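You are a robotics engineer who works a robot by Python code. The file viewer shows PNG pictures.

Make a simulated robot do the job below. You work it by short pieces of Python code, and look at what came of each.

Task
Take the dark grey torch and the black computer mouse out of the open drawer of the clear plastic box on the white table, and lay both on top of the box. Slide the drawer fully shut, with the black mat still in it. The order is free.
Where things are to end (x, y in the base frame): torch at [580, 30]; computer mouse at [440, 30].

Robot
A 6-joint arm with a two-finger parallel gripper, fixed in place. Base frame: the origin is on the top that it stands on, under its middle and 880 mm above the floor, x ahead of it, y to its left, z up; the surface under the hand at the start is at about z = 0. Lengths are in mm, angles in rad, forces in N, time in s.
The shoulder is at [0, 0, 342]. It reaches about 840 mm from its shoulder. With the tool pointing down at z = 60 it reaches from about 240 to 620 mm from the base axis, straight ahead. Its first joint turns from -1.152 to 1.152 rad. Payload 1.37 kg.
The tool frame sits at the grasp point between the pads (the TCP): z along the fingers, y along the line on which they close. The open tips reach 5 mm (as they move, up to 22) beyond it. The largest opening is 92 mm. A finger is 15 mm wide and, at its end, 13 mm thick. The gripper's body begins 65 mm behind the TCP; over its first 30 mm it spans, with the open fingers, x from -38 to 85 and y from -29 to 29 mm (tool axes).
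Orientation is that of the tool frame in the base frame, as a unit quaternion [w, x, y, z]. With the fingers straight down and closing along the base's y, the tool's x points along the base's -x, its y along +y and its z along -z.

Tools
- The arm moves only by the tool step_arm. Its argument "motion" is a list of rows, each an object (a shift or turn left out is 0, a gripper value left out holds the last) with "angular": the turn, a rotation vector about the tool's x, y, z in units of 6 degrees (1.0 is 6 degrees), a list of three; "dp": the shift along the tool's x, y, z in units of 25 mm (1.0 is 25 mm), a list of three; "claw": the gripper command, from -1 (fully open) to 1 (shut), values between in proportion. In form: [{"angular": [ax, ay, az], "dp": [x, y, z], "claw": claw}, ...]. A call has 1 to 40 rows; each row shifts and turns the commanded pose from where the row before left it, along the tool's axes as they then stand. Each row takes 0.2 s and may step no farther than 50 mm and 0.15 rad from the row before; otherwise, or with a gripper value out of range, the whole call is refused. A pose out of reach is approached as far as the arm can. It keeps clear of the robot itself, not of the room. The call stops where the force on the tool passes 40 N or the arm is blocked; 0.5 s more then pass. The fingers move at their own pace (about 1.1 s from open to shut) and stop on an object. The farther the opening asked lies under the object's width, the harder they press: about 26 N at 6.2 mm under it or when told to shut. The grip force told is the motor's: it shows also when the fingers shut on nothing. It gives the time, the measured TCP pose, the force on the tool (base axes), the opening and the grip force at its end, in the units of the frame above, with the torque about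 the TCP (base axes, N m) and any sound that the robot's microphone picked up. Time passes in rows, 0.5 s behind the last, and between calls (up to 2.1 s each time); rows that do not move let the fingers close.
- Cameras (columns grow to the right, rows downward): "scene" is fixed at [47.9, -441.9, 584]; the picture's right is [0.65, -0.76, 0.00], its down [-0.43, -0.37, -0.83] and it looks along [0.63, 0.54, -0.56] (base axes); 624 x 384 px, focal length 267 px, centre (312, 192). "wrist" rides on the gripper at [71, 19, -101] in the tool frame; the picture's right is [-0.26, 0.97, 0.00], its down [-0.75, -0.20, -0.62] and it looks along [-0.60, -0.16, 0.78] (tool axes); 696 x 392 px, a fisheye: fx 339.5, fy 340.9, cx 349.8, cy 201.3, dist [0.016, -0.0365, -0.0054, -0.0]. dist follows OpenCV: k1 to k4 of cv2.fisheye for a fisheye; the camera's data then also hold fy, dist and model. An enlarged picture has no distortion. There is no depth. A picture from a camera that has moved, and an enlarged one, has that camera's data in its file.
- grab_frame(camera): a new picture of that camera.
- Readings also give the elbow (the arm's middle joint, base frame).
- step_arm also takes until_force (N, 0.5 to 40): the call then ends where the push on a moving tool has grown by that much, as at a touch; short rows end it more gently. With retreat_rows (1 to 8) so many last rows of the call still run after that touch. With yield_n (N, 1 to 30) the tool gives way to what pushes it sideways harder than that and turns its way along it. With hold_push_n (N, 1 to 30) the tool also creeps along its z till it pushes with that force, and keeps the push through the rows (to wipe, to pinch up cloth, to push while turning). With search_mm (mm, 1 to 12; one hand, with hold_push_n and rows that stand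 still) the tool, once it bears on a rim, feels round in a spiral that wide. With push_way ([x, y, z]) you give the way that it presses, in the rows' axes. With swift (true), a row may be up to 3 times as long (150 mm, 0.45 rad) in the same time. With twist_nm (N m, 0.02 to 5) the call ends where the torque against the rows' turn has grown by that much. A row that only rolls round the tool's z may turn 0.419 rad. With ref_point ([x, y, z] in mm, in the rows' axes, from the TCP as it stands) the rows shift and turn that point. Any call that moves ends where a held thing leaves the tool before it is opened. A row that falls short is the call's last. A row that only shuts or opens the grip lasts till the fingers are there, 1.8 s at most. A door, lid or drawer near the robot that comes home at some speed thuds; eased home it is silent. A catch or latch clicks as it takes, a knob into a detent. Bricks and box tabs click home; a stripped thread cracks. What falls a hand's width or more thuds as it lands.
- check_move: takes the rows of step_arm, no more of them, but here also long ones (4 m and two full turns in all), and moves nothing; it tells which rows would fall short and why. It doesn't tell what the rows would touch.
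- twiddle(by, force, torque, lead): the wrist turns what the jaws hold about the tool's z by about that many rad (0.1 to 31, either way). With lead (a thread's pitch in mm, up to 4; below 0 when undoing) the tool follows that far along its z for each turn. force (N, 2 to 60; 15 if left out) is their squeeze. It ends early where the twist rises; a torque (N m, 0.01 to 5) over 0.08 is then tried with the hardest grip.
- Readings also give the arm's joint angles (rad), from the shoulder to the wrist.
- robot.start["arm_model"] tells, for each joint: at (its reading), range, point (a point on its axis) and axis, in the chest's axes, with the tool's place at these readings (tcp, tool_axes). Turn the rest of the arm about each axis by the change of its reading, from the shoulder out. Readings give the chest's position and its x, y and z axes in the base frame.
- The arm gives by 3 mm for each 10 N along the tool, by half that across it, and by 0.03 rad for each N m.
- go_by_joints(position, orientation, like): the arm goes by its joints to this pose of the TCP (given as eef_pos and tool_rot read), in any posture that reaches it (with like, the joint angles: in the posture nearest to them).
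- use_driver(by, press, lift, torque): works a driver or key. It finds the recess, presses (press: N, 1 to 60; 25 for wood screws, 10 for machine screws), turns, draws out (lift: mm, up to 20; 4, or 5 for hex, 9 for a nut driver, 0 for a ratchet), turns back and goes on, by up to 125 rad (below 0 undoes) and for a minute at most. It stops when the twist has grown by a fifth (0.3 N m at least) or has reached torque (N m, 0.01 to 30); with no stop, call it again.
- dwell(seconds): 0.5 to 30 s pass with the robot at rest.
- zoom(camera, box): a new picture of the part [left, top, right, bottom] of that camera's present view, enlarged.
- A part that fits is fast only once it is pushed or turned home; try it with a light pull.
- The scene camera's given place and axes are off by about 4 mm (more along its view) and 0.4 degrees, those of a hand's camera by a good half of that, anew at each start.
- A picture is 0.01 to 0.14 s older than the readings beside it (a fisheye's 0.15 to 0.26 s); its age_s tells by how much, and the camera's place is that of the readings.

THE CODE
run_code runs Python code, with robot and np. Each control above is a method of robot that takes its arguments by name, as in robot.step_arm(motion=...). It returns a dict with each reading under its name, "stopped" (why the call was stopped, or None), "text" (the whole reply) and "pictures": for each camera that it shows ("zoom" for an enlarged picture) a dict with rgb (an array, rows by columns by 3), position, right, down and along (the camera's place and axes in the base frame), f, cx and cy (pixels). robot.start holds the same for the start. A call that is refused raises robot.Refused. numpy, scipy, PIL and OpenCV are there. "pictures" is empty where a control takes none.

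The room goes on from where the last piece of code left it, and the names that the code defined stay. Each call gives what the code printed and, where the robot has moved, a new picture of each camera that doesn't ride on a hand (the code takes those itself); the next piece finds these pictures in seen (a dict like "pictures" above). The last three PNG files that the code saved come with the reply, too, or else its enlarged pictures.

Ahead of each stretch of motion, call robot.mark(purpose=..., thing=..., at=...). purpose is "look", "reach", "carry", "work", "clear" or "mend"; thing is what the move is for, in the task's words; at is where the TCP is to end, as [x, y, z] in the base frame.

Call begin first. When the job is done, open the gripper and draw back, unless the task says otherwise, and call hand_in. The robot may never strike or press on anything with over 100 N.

Request:
begin()

```text
The code runs in /workdir/runs/start0.
clock: 0.0
eef_pos: [326.9, -108.8, 238.9]
tool_rot: [-0.001, 0.0, 1.0, 0.001]
wrist_force: [-0.2, -0.2, 0.5]
ft_torque: [0.04, 0.0, 0.01]
opening: 92.1
grasp_force: 0.0
joint angles: [0.316, 0.415, 0.0, 2.183, 0.0, 0.543, -0.316]
elbow: [164.8, -54.4, 657.0]
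chest position: [0.9, -1.1, 342.0]
chest axes: [[1.0, 0.0, 0.0], [0.0, 1.0, 0.0], [0.0, 0.0, 1.0]]
at 0 s; pictures: scene
```

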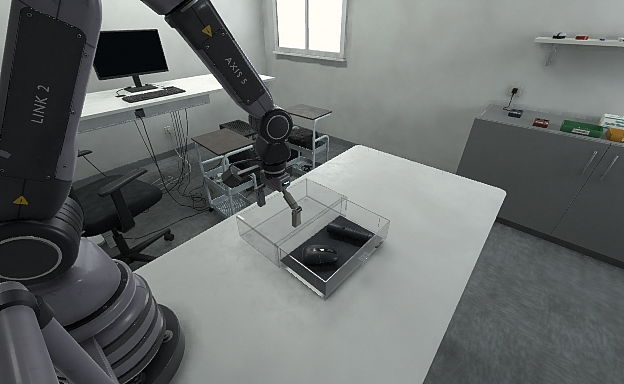

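```python
from PIL import Image
print(robot.start.keys())
print(robot.start['arm_model'])
z=robot.zoom(camera='scene',box=[225,165,405,305])
p=z['pictures']['zoom']
print({k:v for k,v in p.items() if k!='rgb'},p['rgb'].shape)
Image.fromarray(p['rgb']).save('z0.png')
Z0=p
w=robot.grab_frame(camera='wrist')
W0=w['pictures']['wrist']
print({k:v for k,v in W0.items() if k!='rgb'})
Image.fromarray(W0['rgb']).save('w0.png')
```

```text
dict_keys(['stopped', 'text', 'clock', 'eef_pos', 'tool_rot', 'wrist_force', 'ft_torque', 'opening', 'grasp_force', 'joint angles', 'elbow', 'chest position', 'chest axes', 'pictures', 'arm_model'])
{'at': [0.31643, 0.41574, 0.0, 2.18271, -0.0007, 0.54332, -0.31573], 'range': [[-1.11701, 1.11701], [-1.46608, 2.05949], [0.0, 0.0], [0.03491, 2.56563], [-2.86234, 2.86234], [-2.00713, 2.00713], [-3.00197, 3.00197]], 'point': [[0.0, 0.0, -122.0], [0.0, 0.0, 0.0], [41.3, -13.5, 98.4], [164.1, -53.7, 315.6], [233.1, -76.3, 254.2], [327.2, -107.1, 90.3], [327.2, -107.2, 22.3]], 'axis': [[0.0, 0.0, -1.0], [0.3112, 0.9503, 0.0], [0.0, 0.0, 0.0], [0.3112, 0.9503, 0.0], [0.4912, -0.1608, -0.8561], [0.3106, 0.9505, -0.0004], [-0.0002, -0.0003, -1.0]], 'slides': [False, False, False, False, False, False, False], 'tcp': [327.1, -107.2, -103.7], 'tool_axes': [[-1.0, 0.0, 0.0002], [0.0, 1.0, -0.0003], [-0.0002, -0.0003, -1.0]]}
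{'position': array([  47.9, -441.9,  584. ]), 'right': array([ 0.6501, -0.7599,  0.    ]), 'down': array([-0.4293, -0.3673, -0.8251]), 'along': array([ 0.6269,  0.5364, -0.565 ]), 'f': 732.1, 'cx': 303.8, 'cy': 74.1, 'age_s': 0.043} (384, 624, 3)
{'position': array([256.9, -88.2, 339.7]), 'right': array([ 0.2613,  0.9653, -0.0016]), 'down': array([ 0.7537, -0.203 ,  0.6252]), 'along': array([ 0.6031, -0.1646, -0.7805]), 'f': 339.5, 'cx': 349.8, 'cy': 201.3, 'fy': 340.9, 'dist': array([ 0.016 , -0.0365, -0.0054, -0.    ]), 'model': 'fisheye', 'age_s': 0.185}
at 0 s; pictures: z0.png, w0.png
```

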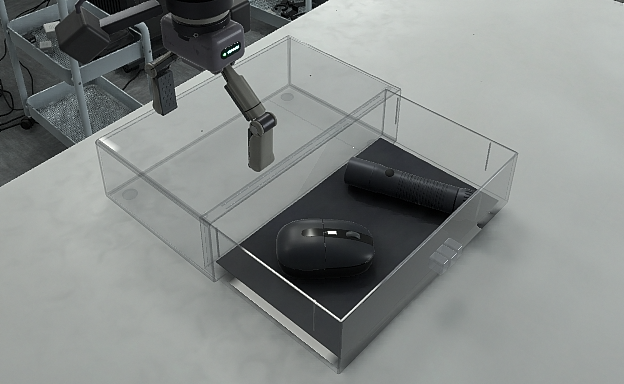

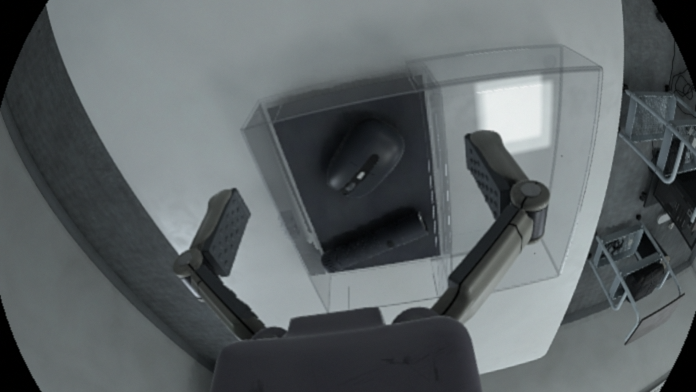

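```python
def zm(cam,box,name):
    p=robot.zoom(camera=cam,box=box)['pictures']['zoom']
    im=Image.fromarray(p['rgb']); im=im.resize((im.width*2,im.height*2),Image.LANCZOS); im.save(name)
    print(name,{k:v for k,v in p.items() if k!='rgb'},p['rgb'].shape)
    return p
Z1=zm('scene',[270,205,395,305],'z1.png')
Z2=zm('wrist',[230,50,480,320],'z2.png')
Z3=zm('wrist',[380,30,630,320],'z3.png')
```

```text
z1.png {'position': array([  47.9, -441.9,  584. ]), 'right': array([ 0.6501, -0.7599,  0.    ]), 'down': array([-0.4293, -0.3673, -0.8251]), 'along': array([ 0.6269,  0.5364, -0.565 ]), 'f': 1024.9, 'cx': 233.3, 'cy': -49.9, 'age_s': 0.043} (384, 624, 3)
z2.png {'position': array([256.9, -88.2, 339.7]), 'right': array([ 0.2613,  0.9653, -0.0016]), 'down': array([ 0.7537, -0.203 ,  0.6252]), 'along': array([ 0.6031, -0.1646, -0.7805]), 'f': 786.8, 'cx': 332.9, 'cy': 395.0, 'age_s': 0.185} (696, 696, 3)
z3.png {'position': array([256.9, -88.2, 339.7]), 'right': array([ 0.2613,  0.9653, -0.0016]), 'down': array([ 0.7537, -0.203 ,  0.6252]), 'along': array([ 0.6031, -0.1646, -0.7805]), 'f': 538.5, 'cx': -27.0, 'cy': 427.1, 'age_s': 0.185} (696, 696, 3)
at 0 s; pictures: z1.png, z2.png, z3.png
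```

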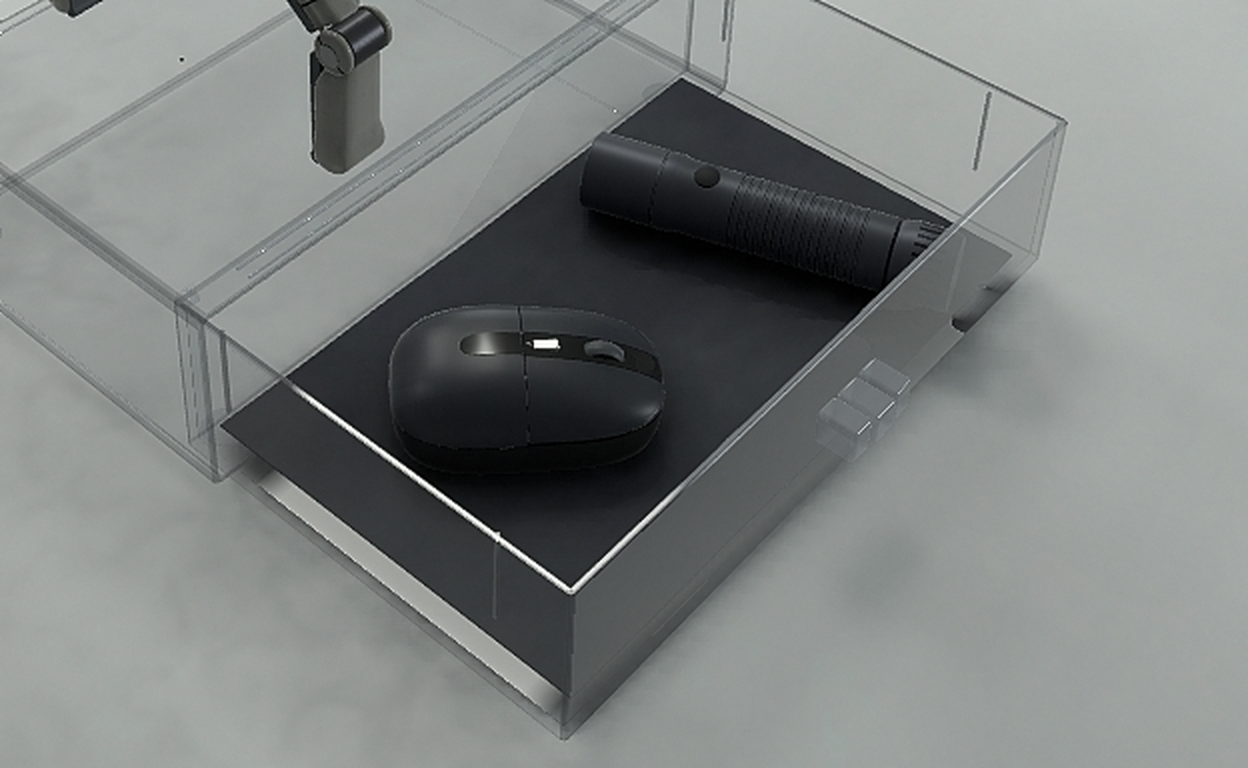

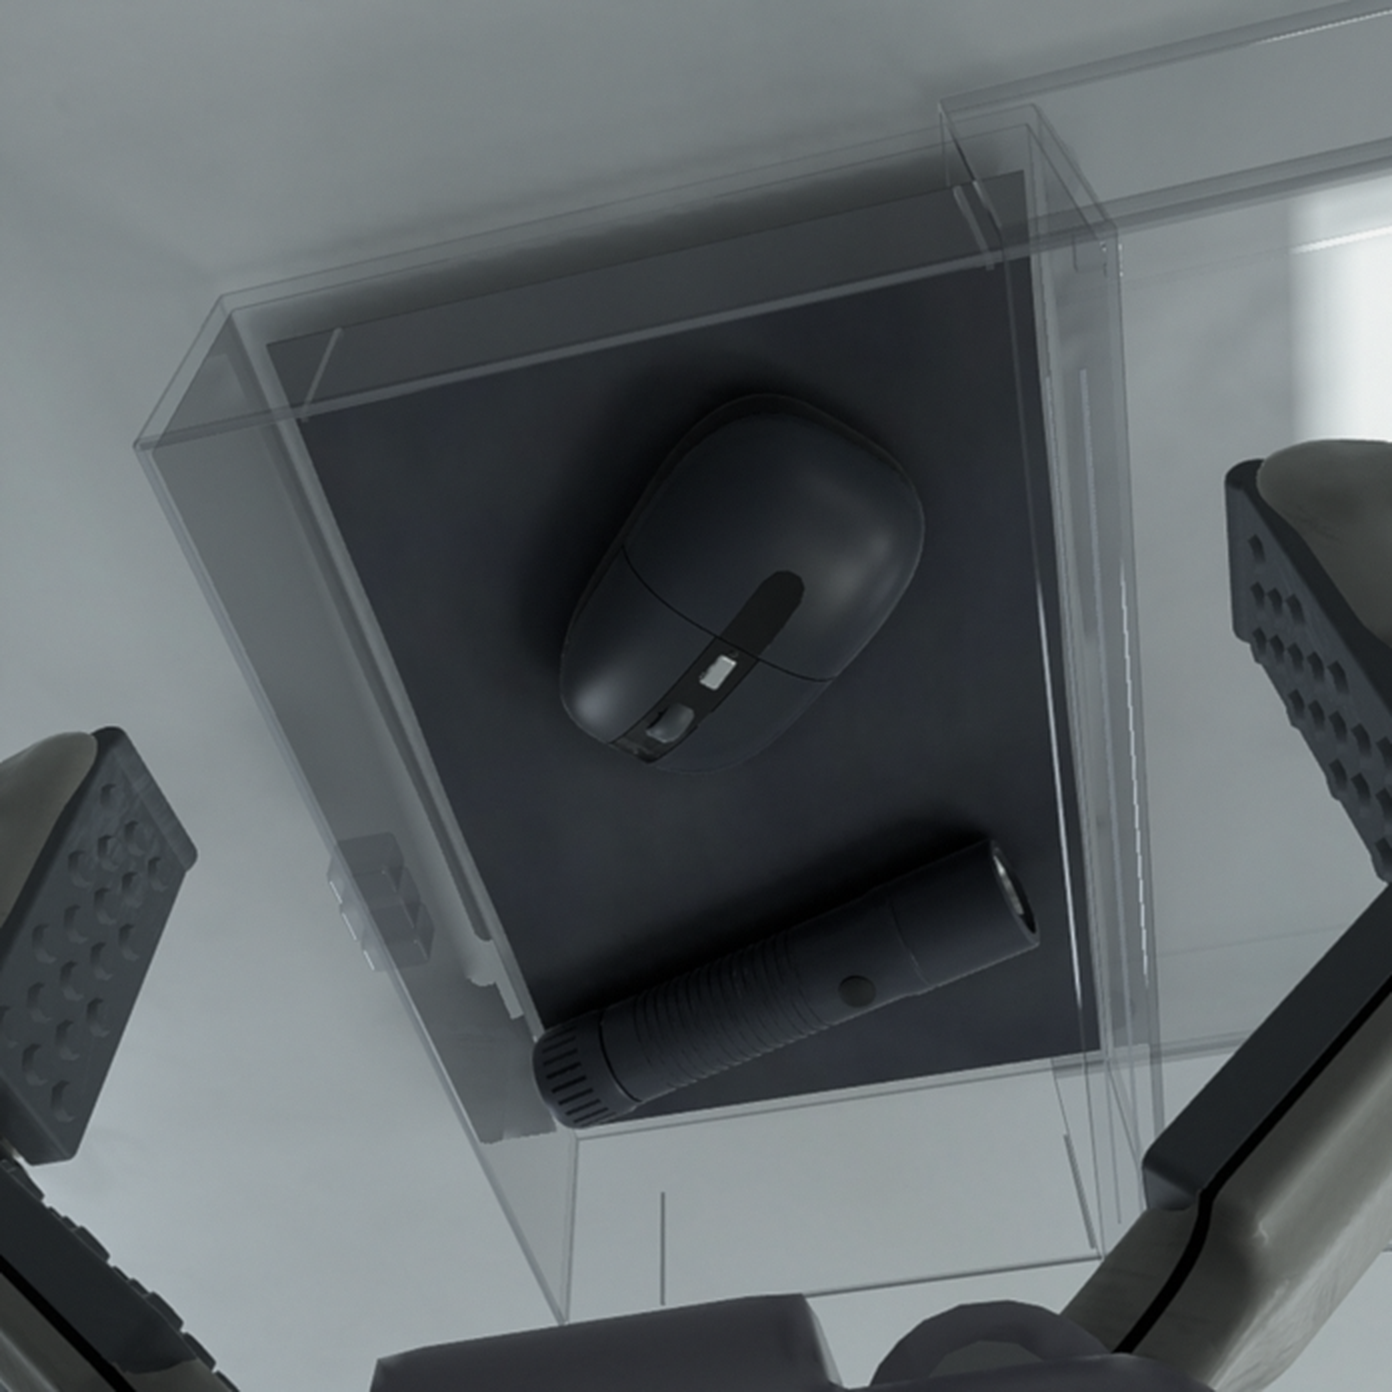

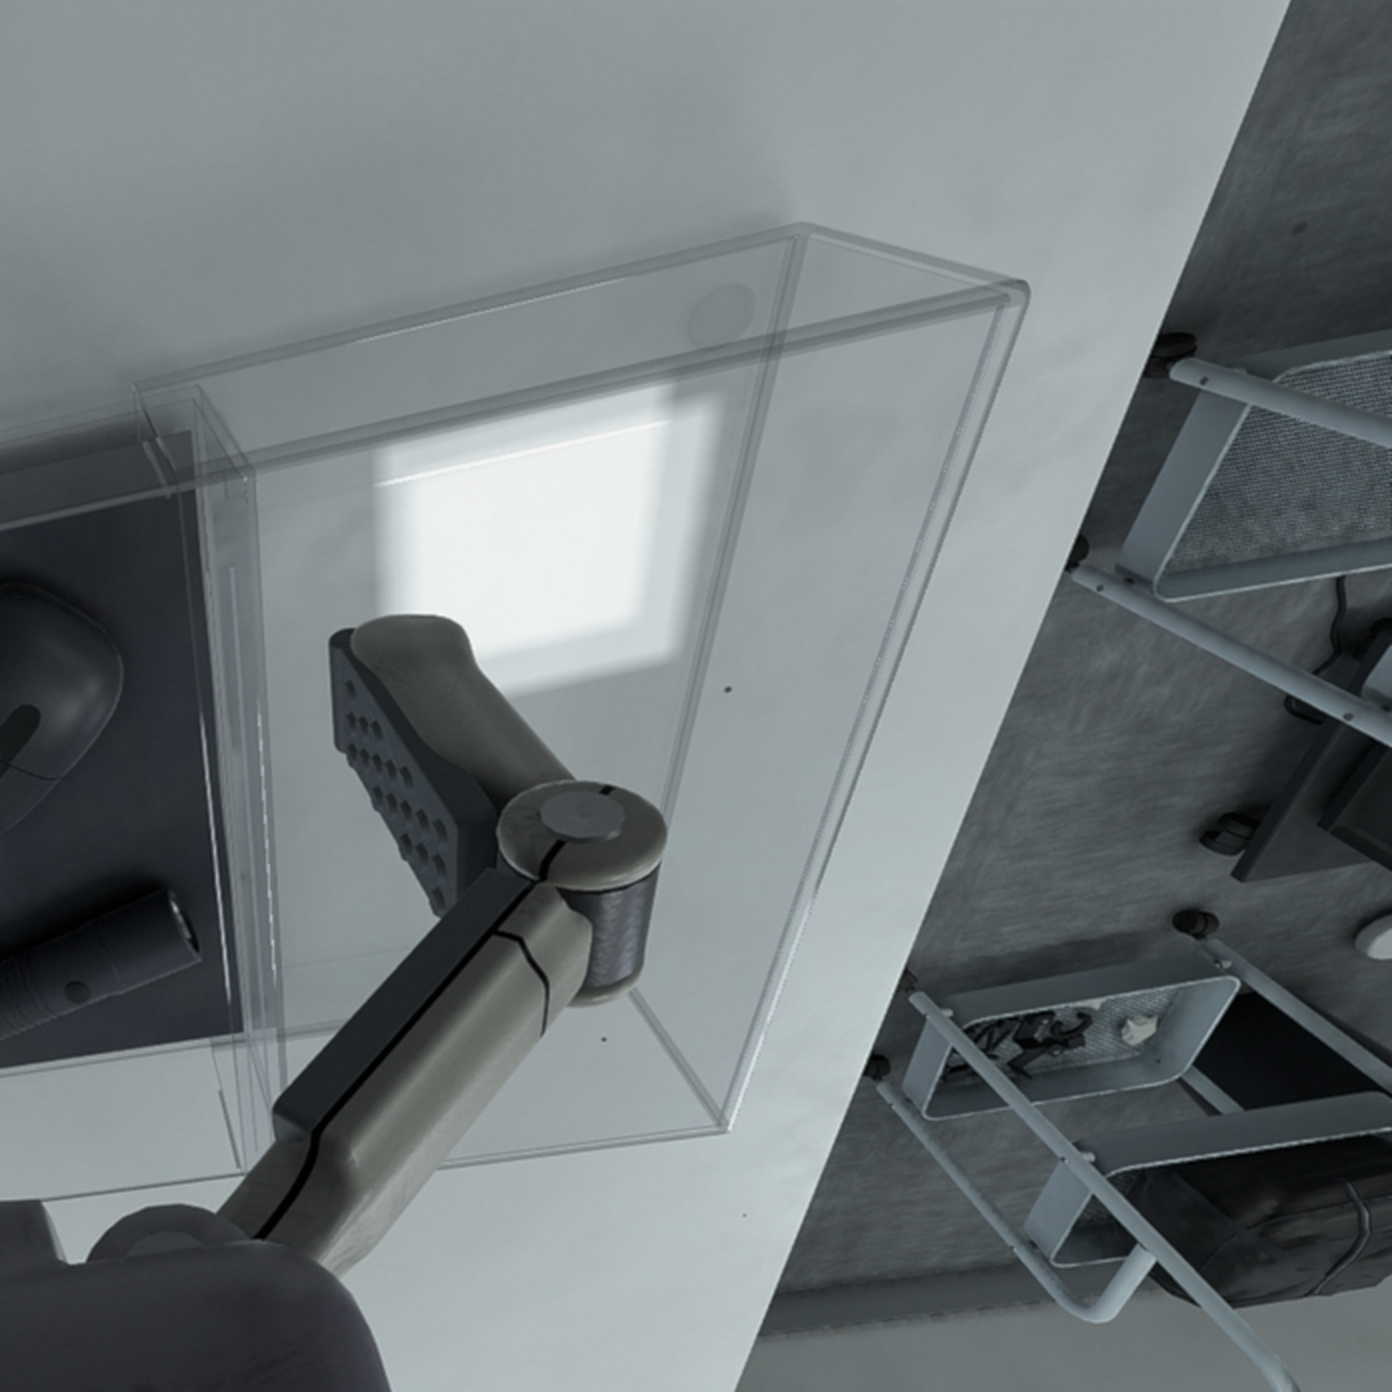

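```python
def ray(p,u,v,s=2):
    u/=s; v/=s
    d=p['along']+p['right']*(u-p['cx'])/p['f']+p['down']*(v-p['cy'])/p.get('fy',p['f'])
    return np.array(p['position'],float),d/np.linalg.norm(d)
def tri(*rs):
    A=np.zeros((3,3));b=np.zeros(3)
    for o,d in rs:
        M=np.eye(3)-np.outer(d,d);A+=M;b+=M@o
    x=np.linalg.solve(A,b)
    e=[np.linalg.norm((np.eye(3)-np.outer(d,d))@(x-o)) for o,d in rs]
    return x.round(1),np.round(e,1)
def onz(r,z):
    o,d=r; return (o+d*(z-o[2])/d[2]).round(1)
def proj(p,X,s=2):
    v=np.array(X,float)-p['position']; zc=v@p['along']
    return np.array([p['cx']+p['f']*(v@p['right'])/zc, p['cy']+p.get('fy',p['f'])*(v@p['down'])/zc])*s
pts={
'drawer front top near':(ray(Z1,571,591),ray(Z2,138,445)),
'drawer front bot near':(ray(Z1,566,739),ray(Z2,222,297)),
'drawer front top far':(ray(Z1,1066,122),ray(Z2,565,1325)),
'mat back near':(ray(Z1,221,427),ray(Z2,1023,171)),
'mat back far':(ray(Z1,682,78),ray(Z2,1100,1049)),
'box front bot near':(ray(Z1,217,482),ray(Z2,940,102)),
'box front top near':(ray(Z1,200,315),ray(Z2,1000,240)),
'box back top near':(ray(Z0,96,141,1),ray(Z3,1027,288)),
'box back bot near':(ray(Z0,107,196,1),ray(Z3,802,225)),
'box back top far':(ray(Z0,289,36,1),ray(Z3,729,1131)),
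'mouse led':(ray(Z1,545,344),ray(Z2,718,671)),
'mouse wheel':(ray(Z1,604,348),ray(Z2,671,724)),
'mouse strip end':(ray(Z1,461,345),ray(Z2,795,574)),
'torch button':(ray(Z1,707,176),ray(Z2,857,992)),
'handle':(ray(Z1,865,405),ray(Z2,375,905)),
}
for k,v in pts.items(): print(k,*tri(*v))
```

```text
drawer front top near [ 358.3 -216.3   75.4] [0.4 0.4]
drawer front bot near [ 358.3 -217.1    3. ] [0.3 0.3]
drawer front top far [ 651.5 -226.9   72.7] [0.9 0.9]
mat back near [376.  -44.1   4. ] [0.6 0.6]
mat back far [648.1 -54.9   5.7] [1.7 1.7]
box front bot near [359.6 -58.3  -0.4] [0.3 0.3]
box front top near [357.7 -60.   85.6] [0.3 0.3]
box back top near [368.5 129.1  75. ] [0.2 0.2]
box back bot near [368.9 130.5  -7.9] [0.3 0.3]
box back top far [664.2 111.4  80.9] [2.4 2.4]
mouse led [ 455.5 -130.2   42.4] [0.5 0.5]
mouse wheel [ 470.3 -145.2   38.5] [0.2 0.2]
mouse strip end [ 435.4 -107.9   42.4] [0.2 0.2]
torch button [ 570.9 -119.9   37.7] [1. 1.]
handle [ 502.7 -232.3   44. ] [0.2 0.2]
at 0 s; pictures: none, as the robot has not moved
```

```python
import cv2
def plan(p,z,x0,x1,y0,y1,sc=4,gam=0.6,grid=20):
    # image: columns = x, rows = -y
    xs=np.arange(x0,x1,1/sc); ys=np.arange(y1,y0,-1/sc)
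    X,Y=np.meshgrid(xs,ys)
    P=np.stack([X,Y,np.full_like(X,z)],-1)-p['position']
    a=P@p['right'];b=P@p['down'];c=P@p['along']
    if p.get('model')=='fisheye':
        r=np.hypot(a,b);th=np.arctan2(r,c);k=p['dist']
        td=th*(1+k[0]*th**2+k[1]*th**4+k[2]*th**6+k[3]*th**8)
        u=p['cx']+p['f']*td*a/r; v=p['cy']+p['fy']*td*b/r
    else:
        u=p['cx']+p['f']*a/c; v=p['cy']+p['f']*b/c
    im=cv2.remap(p['rgb'],(u-.5).astype('f4'),(v-.5).astype('f4'),cv2.INTER_CUBIC)
    im=(255*(im/255.)**gam).astype('u1').copy()
    ov=im.copy()
    for x in range(int(np.ceil(x0/grid)*grid),int(x1),grid):
        cv2.line(ov,(int((x-x0)*sc),0),(int((x-x0)*sc),im.shape[0]),(255,255,0),1)
    for y in range(int(np.ceil(y0/grid)*grid),int(y1),grid):
        cv2.line(ov,(0,int((y1-y)*sc)),(im.shape[1],int((y1-y)*sc)),(255,255,0),1)
    im=cv2.addWeighted(im,.75,ov,.25,0)
    for x in range(int(np.ceil(x0/grid)*grid),int(x1),grid):
        cv2.putText(im,str(x),(int((x-x0)*sc)+2,12),0,.4,(255,0,0),1)
    for y in range(int(np.ceil(y0/grid)*grid),int(y1),grid):
        cv2.putText(im,str(y),(2,int((y1-y)*sc)-2),0,.4,(255,0,0),1)
    return im
Image.fromarray(plan(Z2,20,340,680,-250,-30)).save('p1.png')
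Image.fromarray(plan(Z1,20,340,680,-250,-30)).save('p2.png')
Image.fromarray(plan(Z2,76,340,680,-250,-30)).save('p3.png')
```

```text
at 0 s; pictures: p1.png, p2.png, p3.png
```

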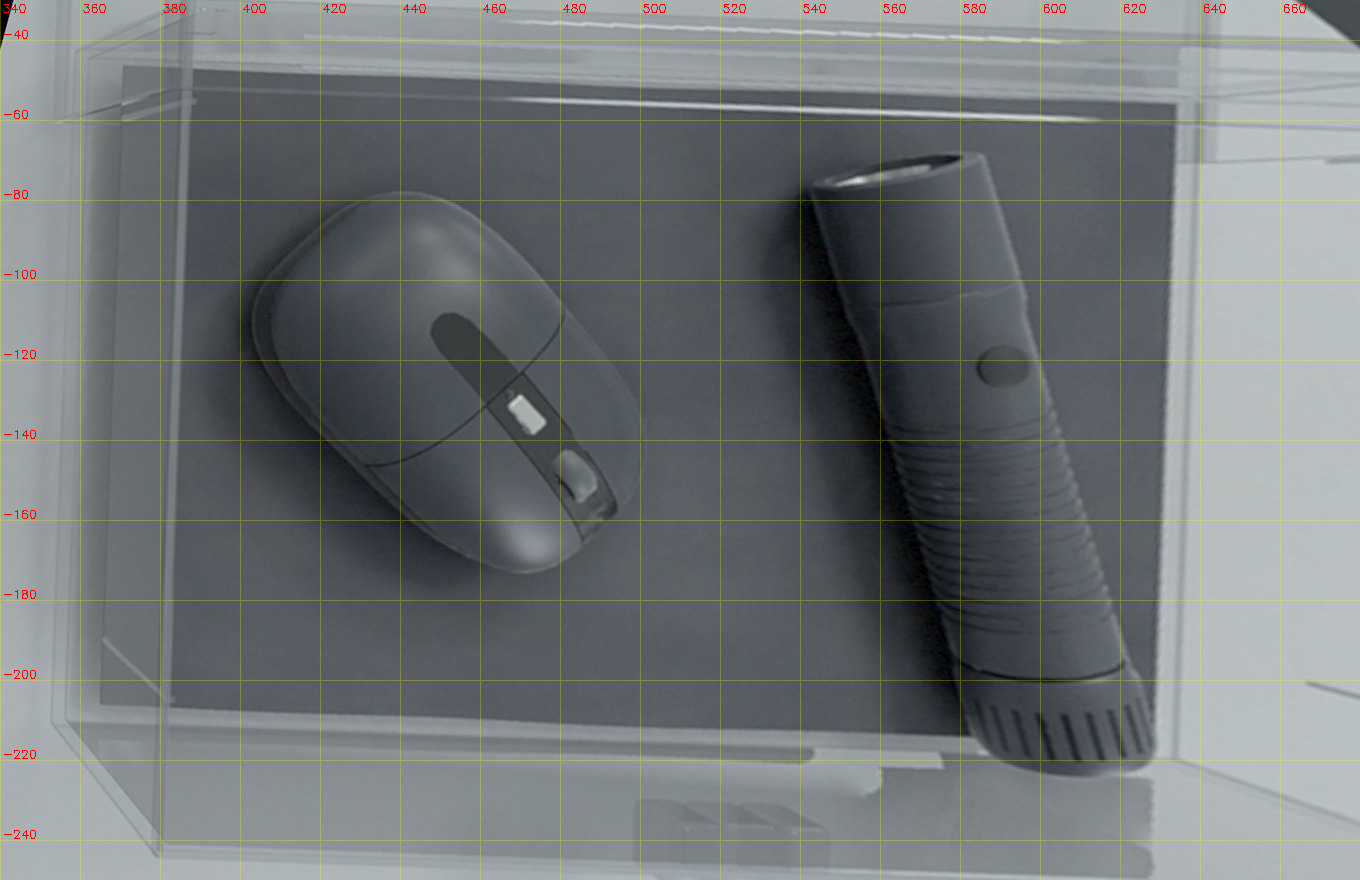

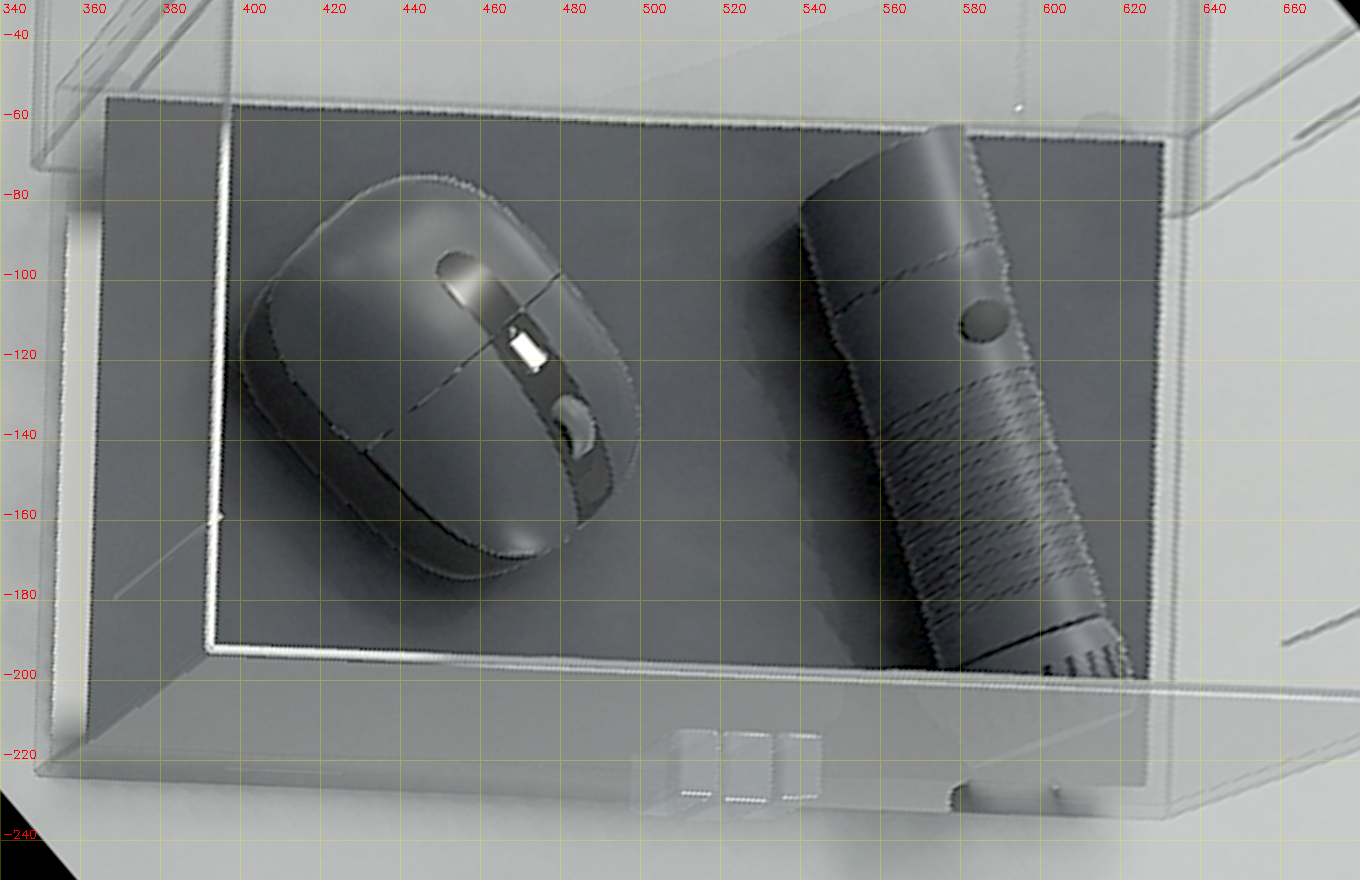

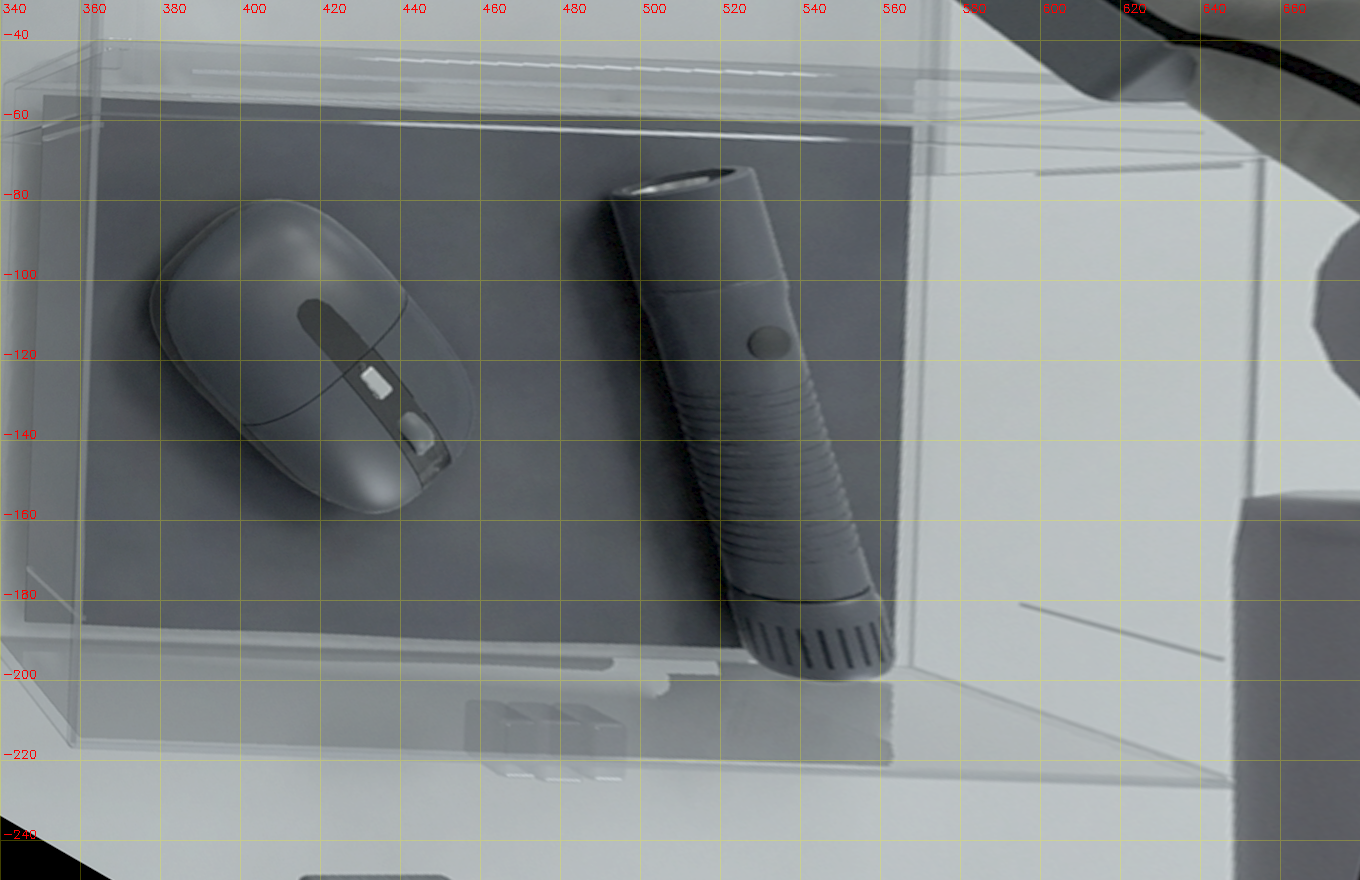

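```python
from scipy.spatial.transform import Rotation as Rot, Slerp
from scipy.interpolate import PchipInterpolator
R0=np.diag([-1.,1,-1])
def Ry(yaw): return Rot.from_euler('z',yaw,degrees=True).as_matrix()@R0
def q2R(q): return Rot.from_quat([q[1],q[2],q[3],q[0]]).as_matrix()
def yawof(R): 
    M=R@R0; return np.degrees(np.arctan2(M[1,0],M[0,0]))
last=robot.start
def cl(op): return float(np.clip(1-op/46.,-1,1))
def rows_from(poses,claws=None):
    p=np.array(last['eef_pos'],float);R=q2R(last['tool_rot']);rows=[]
    for i,(pp,RR) in enumerate(poses):
        r={'dp':(R.T@(pp-p)/25).tolist(),'angular':(Rot.from_matrix(R.T@RR).as_rotvec()/np.radians(6)).tolist()}
        if claws is not None and claws[i] is not None: r['claw']=claws[i]
        rows.append(r);p=pp;R=RR
    return rows
def path(wps,v=150,w=28,blend=25,n=None):
    # wps: [x,y,z,yaw]; rounded corners, eased speed
    P=np.array([list(last['eef_pos'])+[yawof(q2R(last['tool_rot']))]]+[list(x) for x in wps],float)
    pts=[P[0]]
    for i in range(1,len(P)-1):
        a,b,c=P[i-1],P[i],P[i+1]
        la=np.linalg.norm((a-b)[:3]);lc=np.linalg.norm((c-b)[:3])
        A=b+(a-b)*min(.5,blend/la);C=b+(c-b)*min(.5,blend/lc)
        for t in np.linspace(0,1,15): pts.append((1-t)**2*A+2*t*(1-t)*b+t*t*C)
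    pts.append(P[-1]);pts=np.array(pts)
    d=np.diff(pts,axis=0);T=np.r_[0,np.cumsum(np.maximum(np.linalg.norm(d[:,:3],axis=1)/v,abs(d[:,3])/w)+1e-9)]
    ta=.6
    if n is None: n=max(3,int(np.ceil((T[-1]+ta)/.2)))
    tt=(np.arange(n)+.5)*.2; sp=np.minimum(1,np.minimum(tt,n*.2-tt)/ta); s=np.cumsum(sp)/sp.sum()*T[-1]
    Q=np.stack([np.interp(s,T,pts[:,k]) for k in range(4)],1)
    return [(q[:3],Ry(q[3])) for q in Q]
def show(r):
    print({k:r.get(k) for k in ['stopped','clock','eef_pos','wrist_force','ft_torque','opening','grasp_force']},'yaw',round(yawof(q2R(r['tool_rot'])),1),'zaxis',q2R(r['tool_rot'])[:,2].round(3))
def step(rows,**k):
    global last
    last=robot.step_arm(motion=rows,**k);show(last);return last
ps=path([[451,-125,125,-47]])
rows=rows_from(ps,[cl(82)]*len(ps))
print(len(rows),robot.check_move(motion=rows)['text'])
robot.mark(purpose='reach',thing='black computer mouse',at=[451,-125,26])
r=step(rows);print(r['text'])
W1=robot.grab_frame(camera='wrist')['pictures']['wrist']
Image.fromarray(W1['rgb']).resize((1392,784),Image.LANCZOS).save('w1.png')
Z4=zm('wrist',[200,20,520,300],'z4.png')
Z5=zm('scene',[250,150,400,300],'z5.png')
```

```text
12 every row is in reach
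{'stopped': None, 'clock': 2.9, 'eef_pos': [449.8, -123.5, 123.7], 'wrist_force': [-0.6, 0.0, 1.1], 'ft_torque': [0.04, -0.02, 0.06], 'opening': 81.8, 'grasp_force': 0.1} yaw -46.9 zaxis [ 0.003  0.001 -1.   ]
clock: 2.9
eef_pos: [449.8, -123.5, 123.7]
tool_rot: [0.001, 0.398, 0.917, 0.001]
wrist_force: [-0.6, 0.0, 1.1]
ft_torque: [0.04, -0.02, 0.06]
opening: 81.8
grasp_force: 0.1
joint angles: [0.267, 0.888, 0.0, 1.717, 0.0, 0.534, 0.555]
elbow: [286.7, -76.6, 545.1]
joints allow a turn about the tool's z of: [2.443, -3.491]
chest position: [0.9, -1.1, 342.0]
chest axes: [[1.0, 0.0, 0.0], [0.0, 1.0, 0.0], [0.0, 0.0, 1.0]]
z4.png {'position': array([416.4, -57.2, 225.1]), 'right': array([0.8853, 0.465 , 0.0047]), 'down': array([ 0.3603, -0.6923,  0.6251]), 'along': array([ 0.2939, -0.5517, -0.7805]), 'f': 607.1, 'cx': 321.0, 'cy': 447.6, 'age_s': 0.17} (696, 696, 3)
z5.png {'position': array([  48. , -441.9,  584. ]), 'right': array([ 0.6501, -0.7598,  0.    ]), 'down': array([-0.4293, -0.3673, -0.8251]), 'along': array([ 0.6269,  0.5364, -0.565 ]), 'f': 683.3, 'cx': 278.7, 'cy': 107.5, 'age_s': 0.029} (384, 624, 3)
at 3 s; pictures: scene, w1.png, z4.png, z5.png
```

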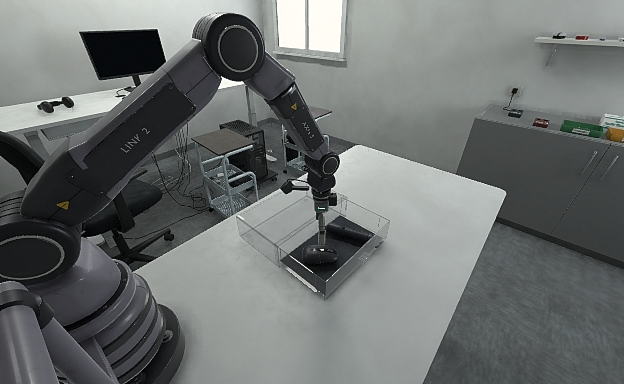

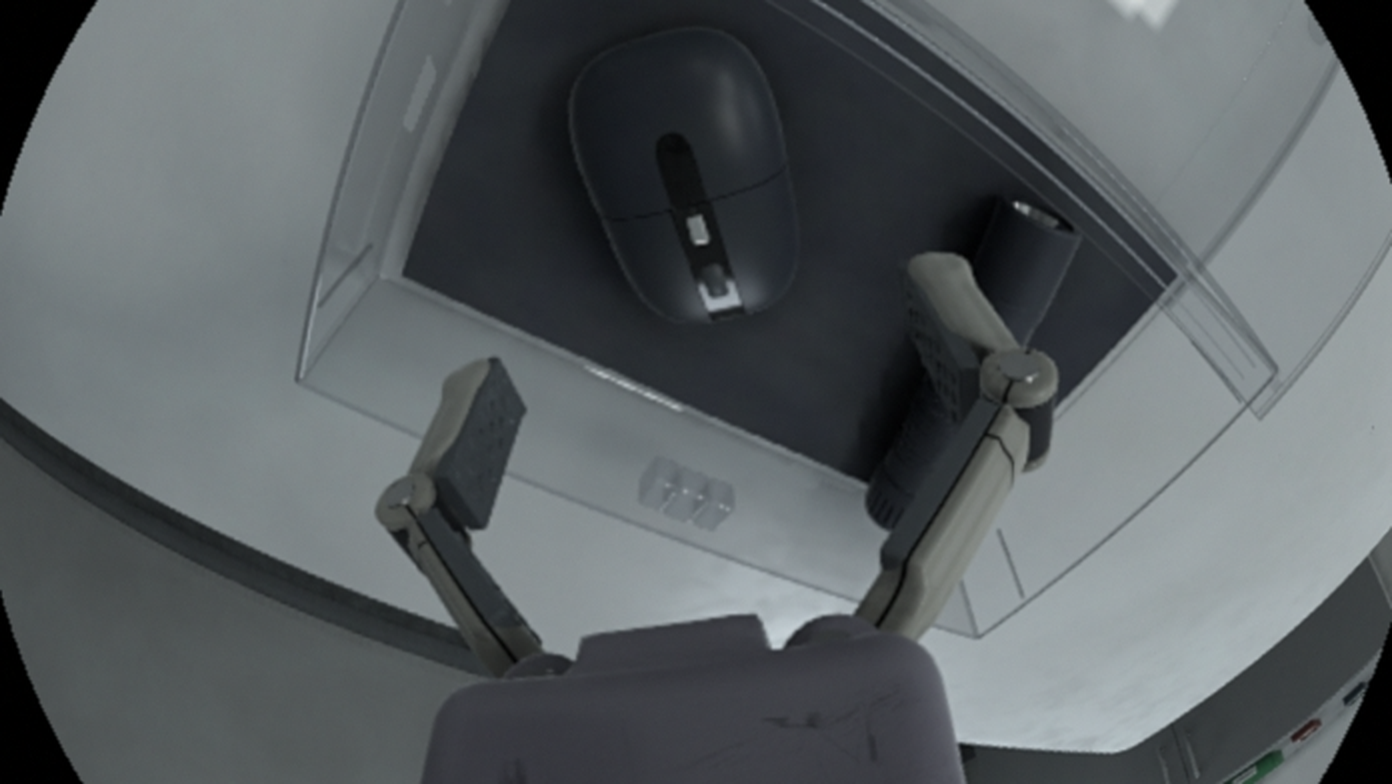

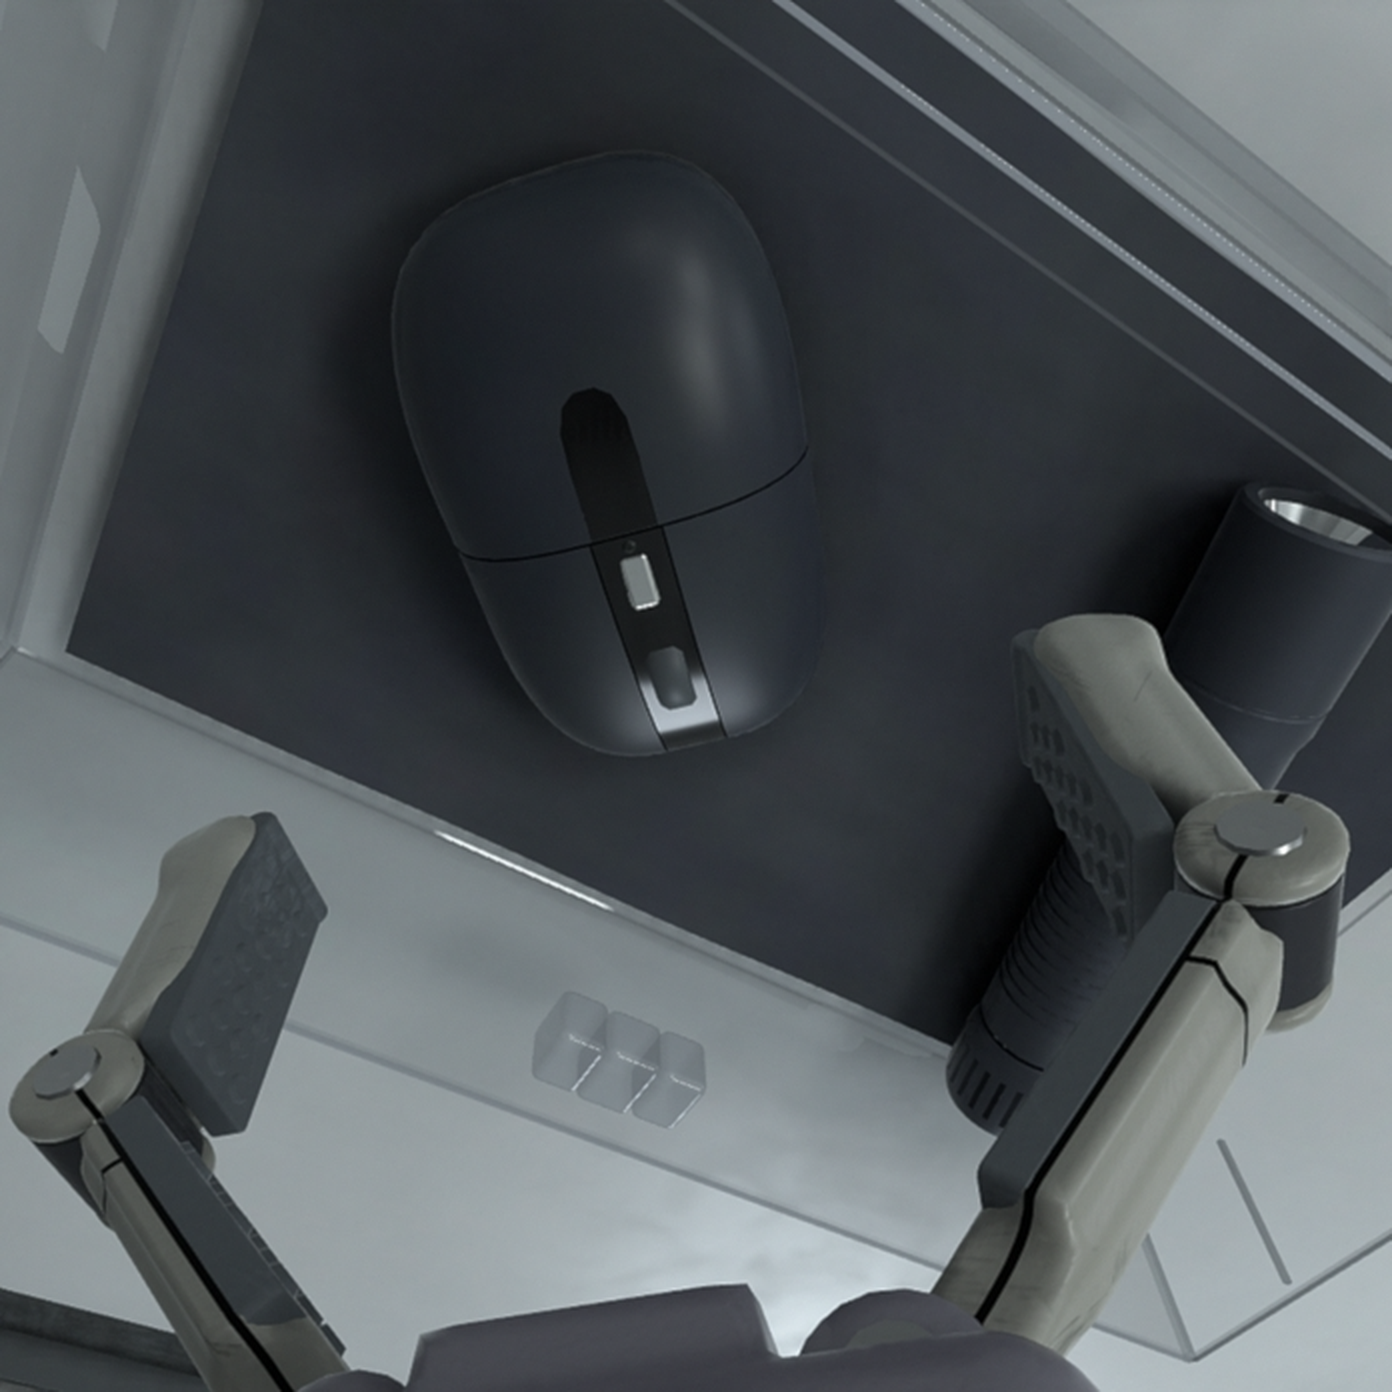

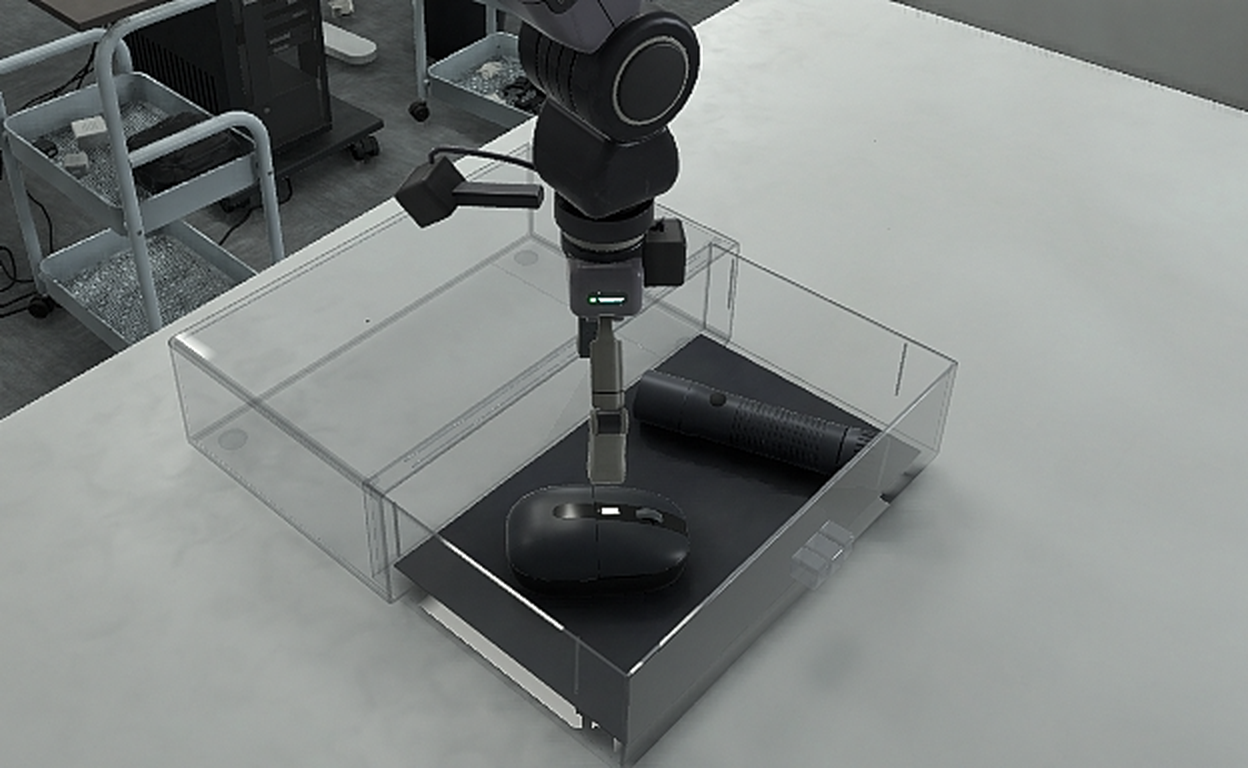

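```python
def fray(p,u,v,s=2):
    K=np.array([[p['f'],0,p['cx']],[0,p['fy'],p['cy']],[0,0,1]])
    a,b=cv2.fisheye.undistortPoints(np.array([[[u/s,v/s]]],float),K,np.array(p['dist']))[0,0]
    d=p['along']+a*p['right']+b*p['down'];return np.array(p['position'],float),d/np.linalg.norm(d)
pts={
'mouse led':(ray(Z1,545,344),ray(Z2,718,671),ray(Z4,640,581)),
'mouse wheel':(ray(Z1,604,348),ray(Z2,671,724),ray(Z4,672,678)),
'mouse strip end':(ray(Z1,461,345),ray(Z2,795,574),ray(Z4,588,388)),
'seam near':(ray(Z1,528,447),ray(Z2,624,547),ray(Z4,458,548)),
'mat front near':(ray(Z1,571,697),ray(Z2,267,344),ray(Z4,66,651)),
'mat back far':(ray(Z1,682,78),ray(Z2,1100,1049),fray(W1,1178,277)),
'drawer front top near':(ray(Z1,571,591),ray(Z2,138,445),fray(W1,298,380)),
'drawer front top far':(ray(Z1,1066,122),ray(Z2,565,1325),ray(Z4,1194,1360)),
}
for k,v in pts.items(): print(k,*tri(*v),'wrist only',*tri(*v[1:]))
print('box front top far',tri(ray(Z5,739,242),fray(W1,1261,418)))
Image.fromarray(plan(Z4,20,380,520,-200,-60,sc=7,grid=10)).save('p1.png')
Image.fromarray(plan(W1,82,340,700,-260,60,sc=3.5,gam=1)).save('p2.png')
# finger tips in tool frame
def tipz(p,uv,rd,side):
    R=q2R(rd['tool_rot']);o,d=ray(p,*uv);o=R.T@(o-np.array(rd['eef_pos']));d=R.T@d
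    return (o+d*(side*rd['opening']/2-o[1])/d[1]).round(1)
print(tipz(Z2,(116,728),robot.start,-1),tipz(Z2,(197,855),robot.start,-1),tipz(Z2,(75,1160),robot.start,-1))
print(tipz(Z4,(270,812),last,-1),tipz(Z4,(328,910),last,-1),tipz(Z4,(246,1130),last,-1))
R=q2R(last['tool_rot']);o,d=ray(Z5,422,228);o=R.T@(o-np.array(last['eef_pos']));d=R.T@d
for y in (0,10,20): print('cam low',o+d*(y-o[1])/d[1])
```

```text
mouse led [ 455.4 -130.    42.2] [0.3 0.7 0.5] wrist only [ 455.1 -129.7   43.4] [0.5 0.5]
mouse wheel [ 469.8 -145.    38.4] [0.3 0.7 1. ] wrist only [ 469.1 -144.4   39.8] [0.8 0.8]
mouse strip end [ 435.2 -107.6   42.2] [0.3 0.6 0.8] wrist only [ 434.8 -107.3   43.3] [0.7 0.7]
seam near [ 428.2 -145.5   24.5] [1.1 1.  0.3] wrist only [ 428.1 -144.9   26.7] [0. 0.]
mat front near [ 369.1 -210.3    6.5] [0.4 0.4 0.8] wrist only [ 368.9 -209.9    6.9] [0.6 0.6]
mat back far [648.2 -55.1   6.3] [2.2 1.2 1.1] wrist only [643.9 -55.2  11.6] [0.2 0.2]
drawer front top near [ 358.3 -215.7   74.2] [1.1 0.9 1.6] wrist only [ 357.8 -216.    73.5] [1.1 1.1]
drawer front top far [ 650.8 -227.    73.4] [1.  0.9 0.4] wrist only [ 648.8 -225.7   75.3] [0.3 0.3]
box front top far (array([661.8, -69. ,  79. ]), array([1., 1.]))
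[  4.9 -46.    7.7] [-10.5 -46.    8.2] [ -9.1 -46.  -27.5]
[  5.6 -40.9  13.4] [ -9.9 -40.9  13.9] [ -8.  -40.9 -22.4]
cam low [  80.73464557    0.         -105.04047627]
cam low [ 81.50703842  10.         -98.04382346]
cam low [ 82.27943126  20.         -91.04717064]
at 3 s; pictures: p1.png, p2.png
```

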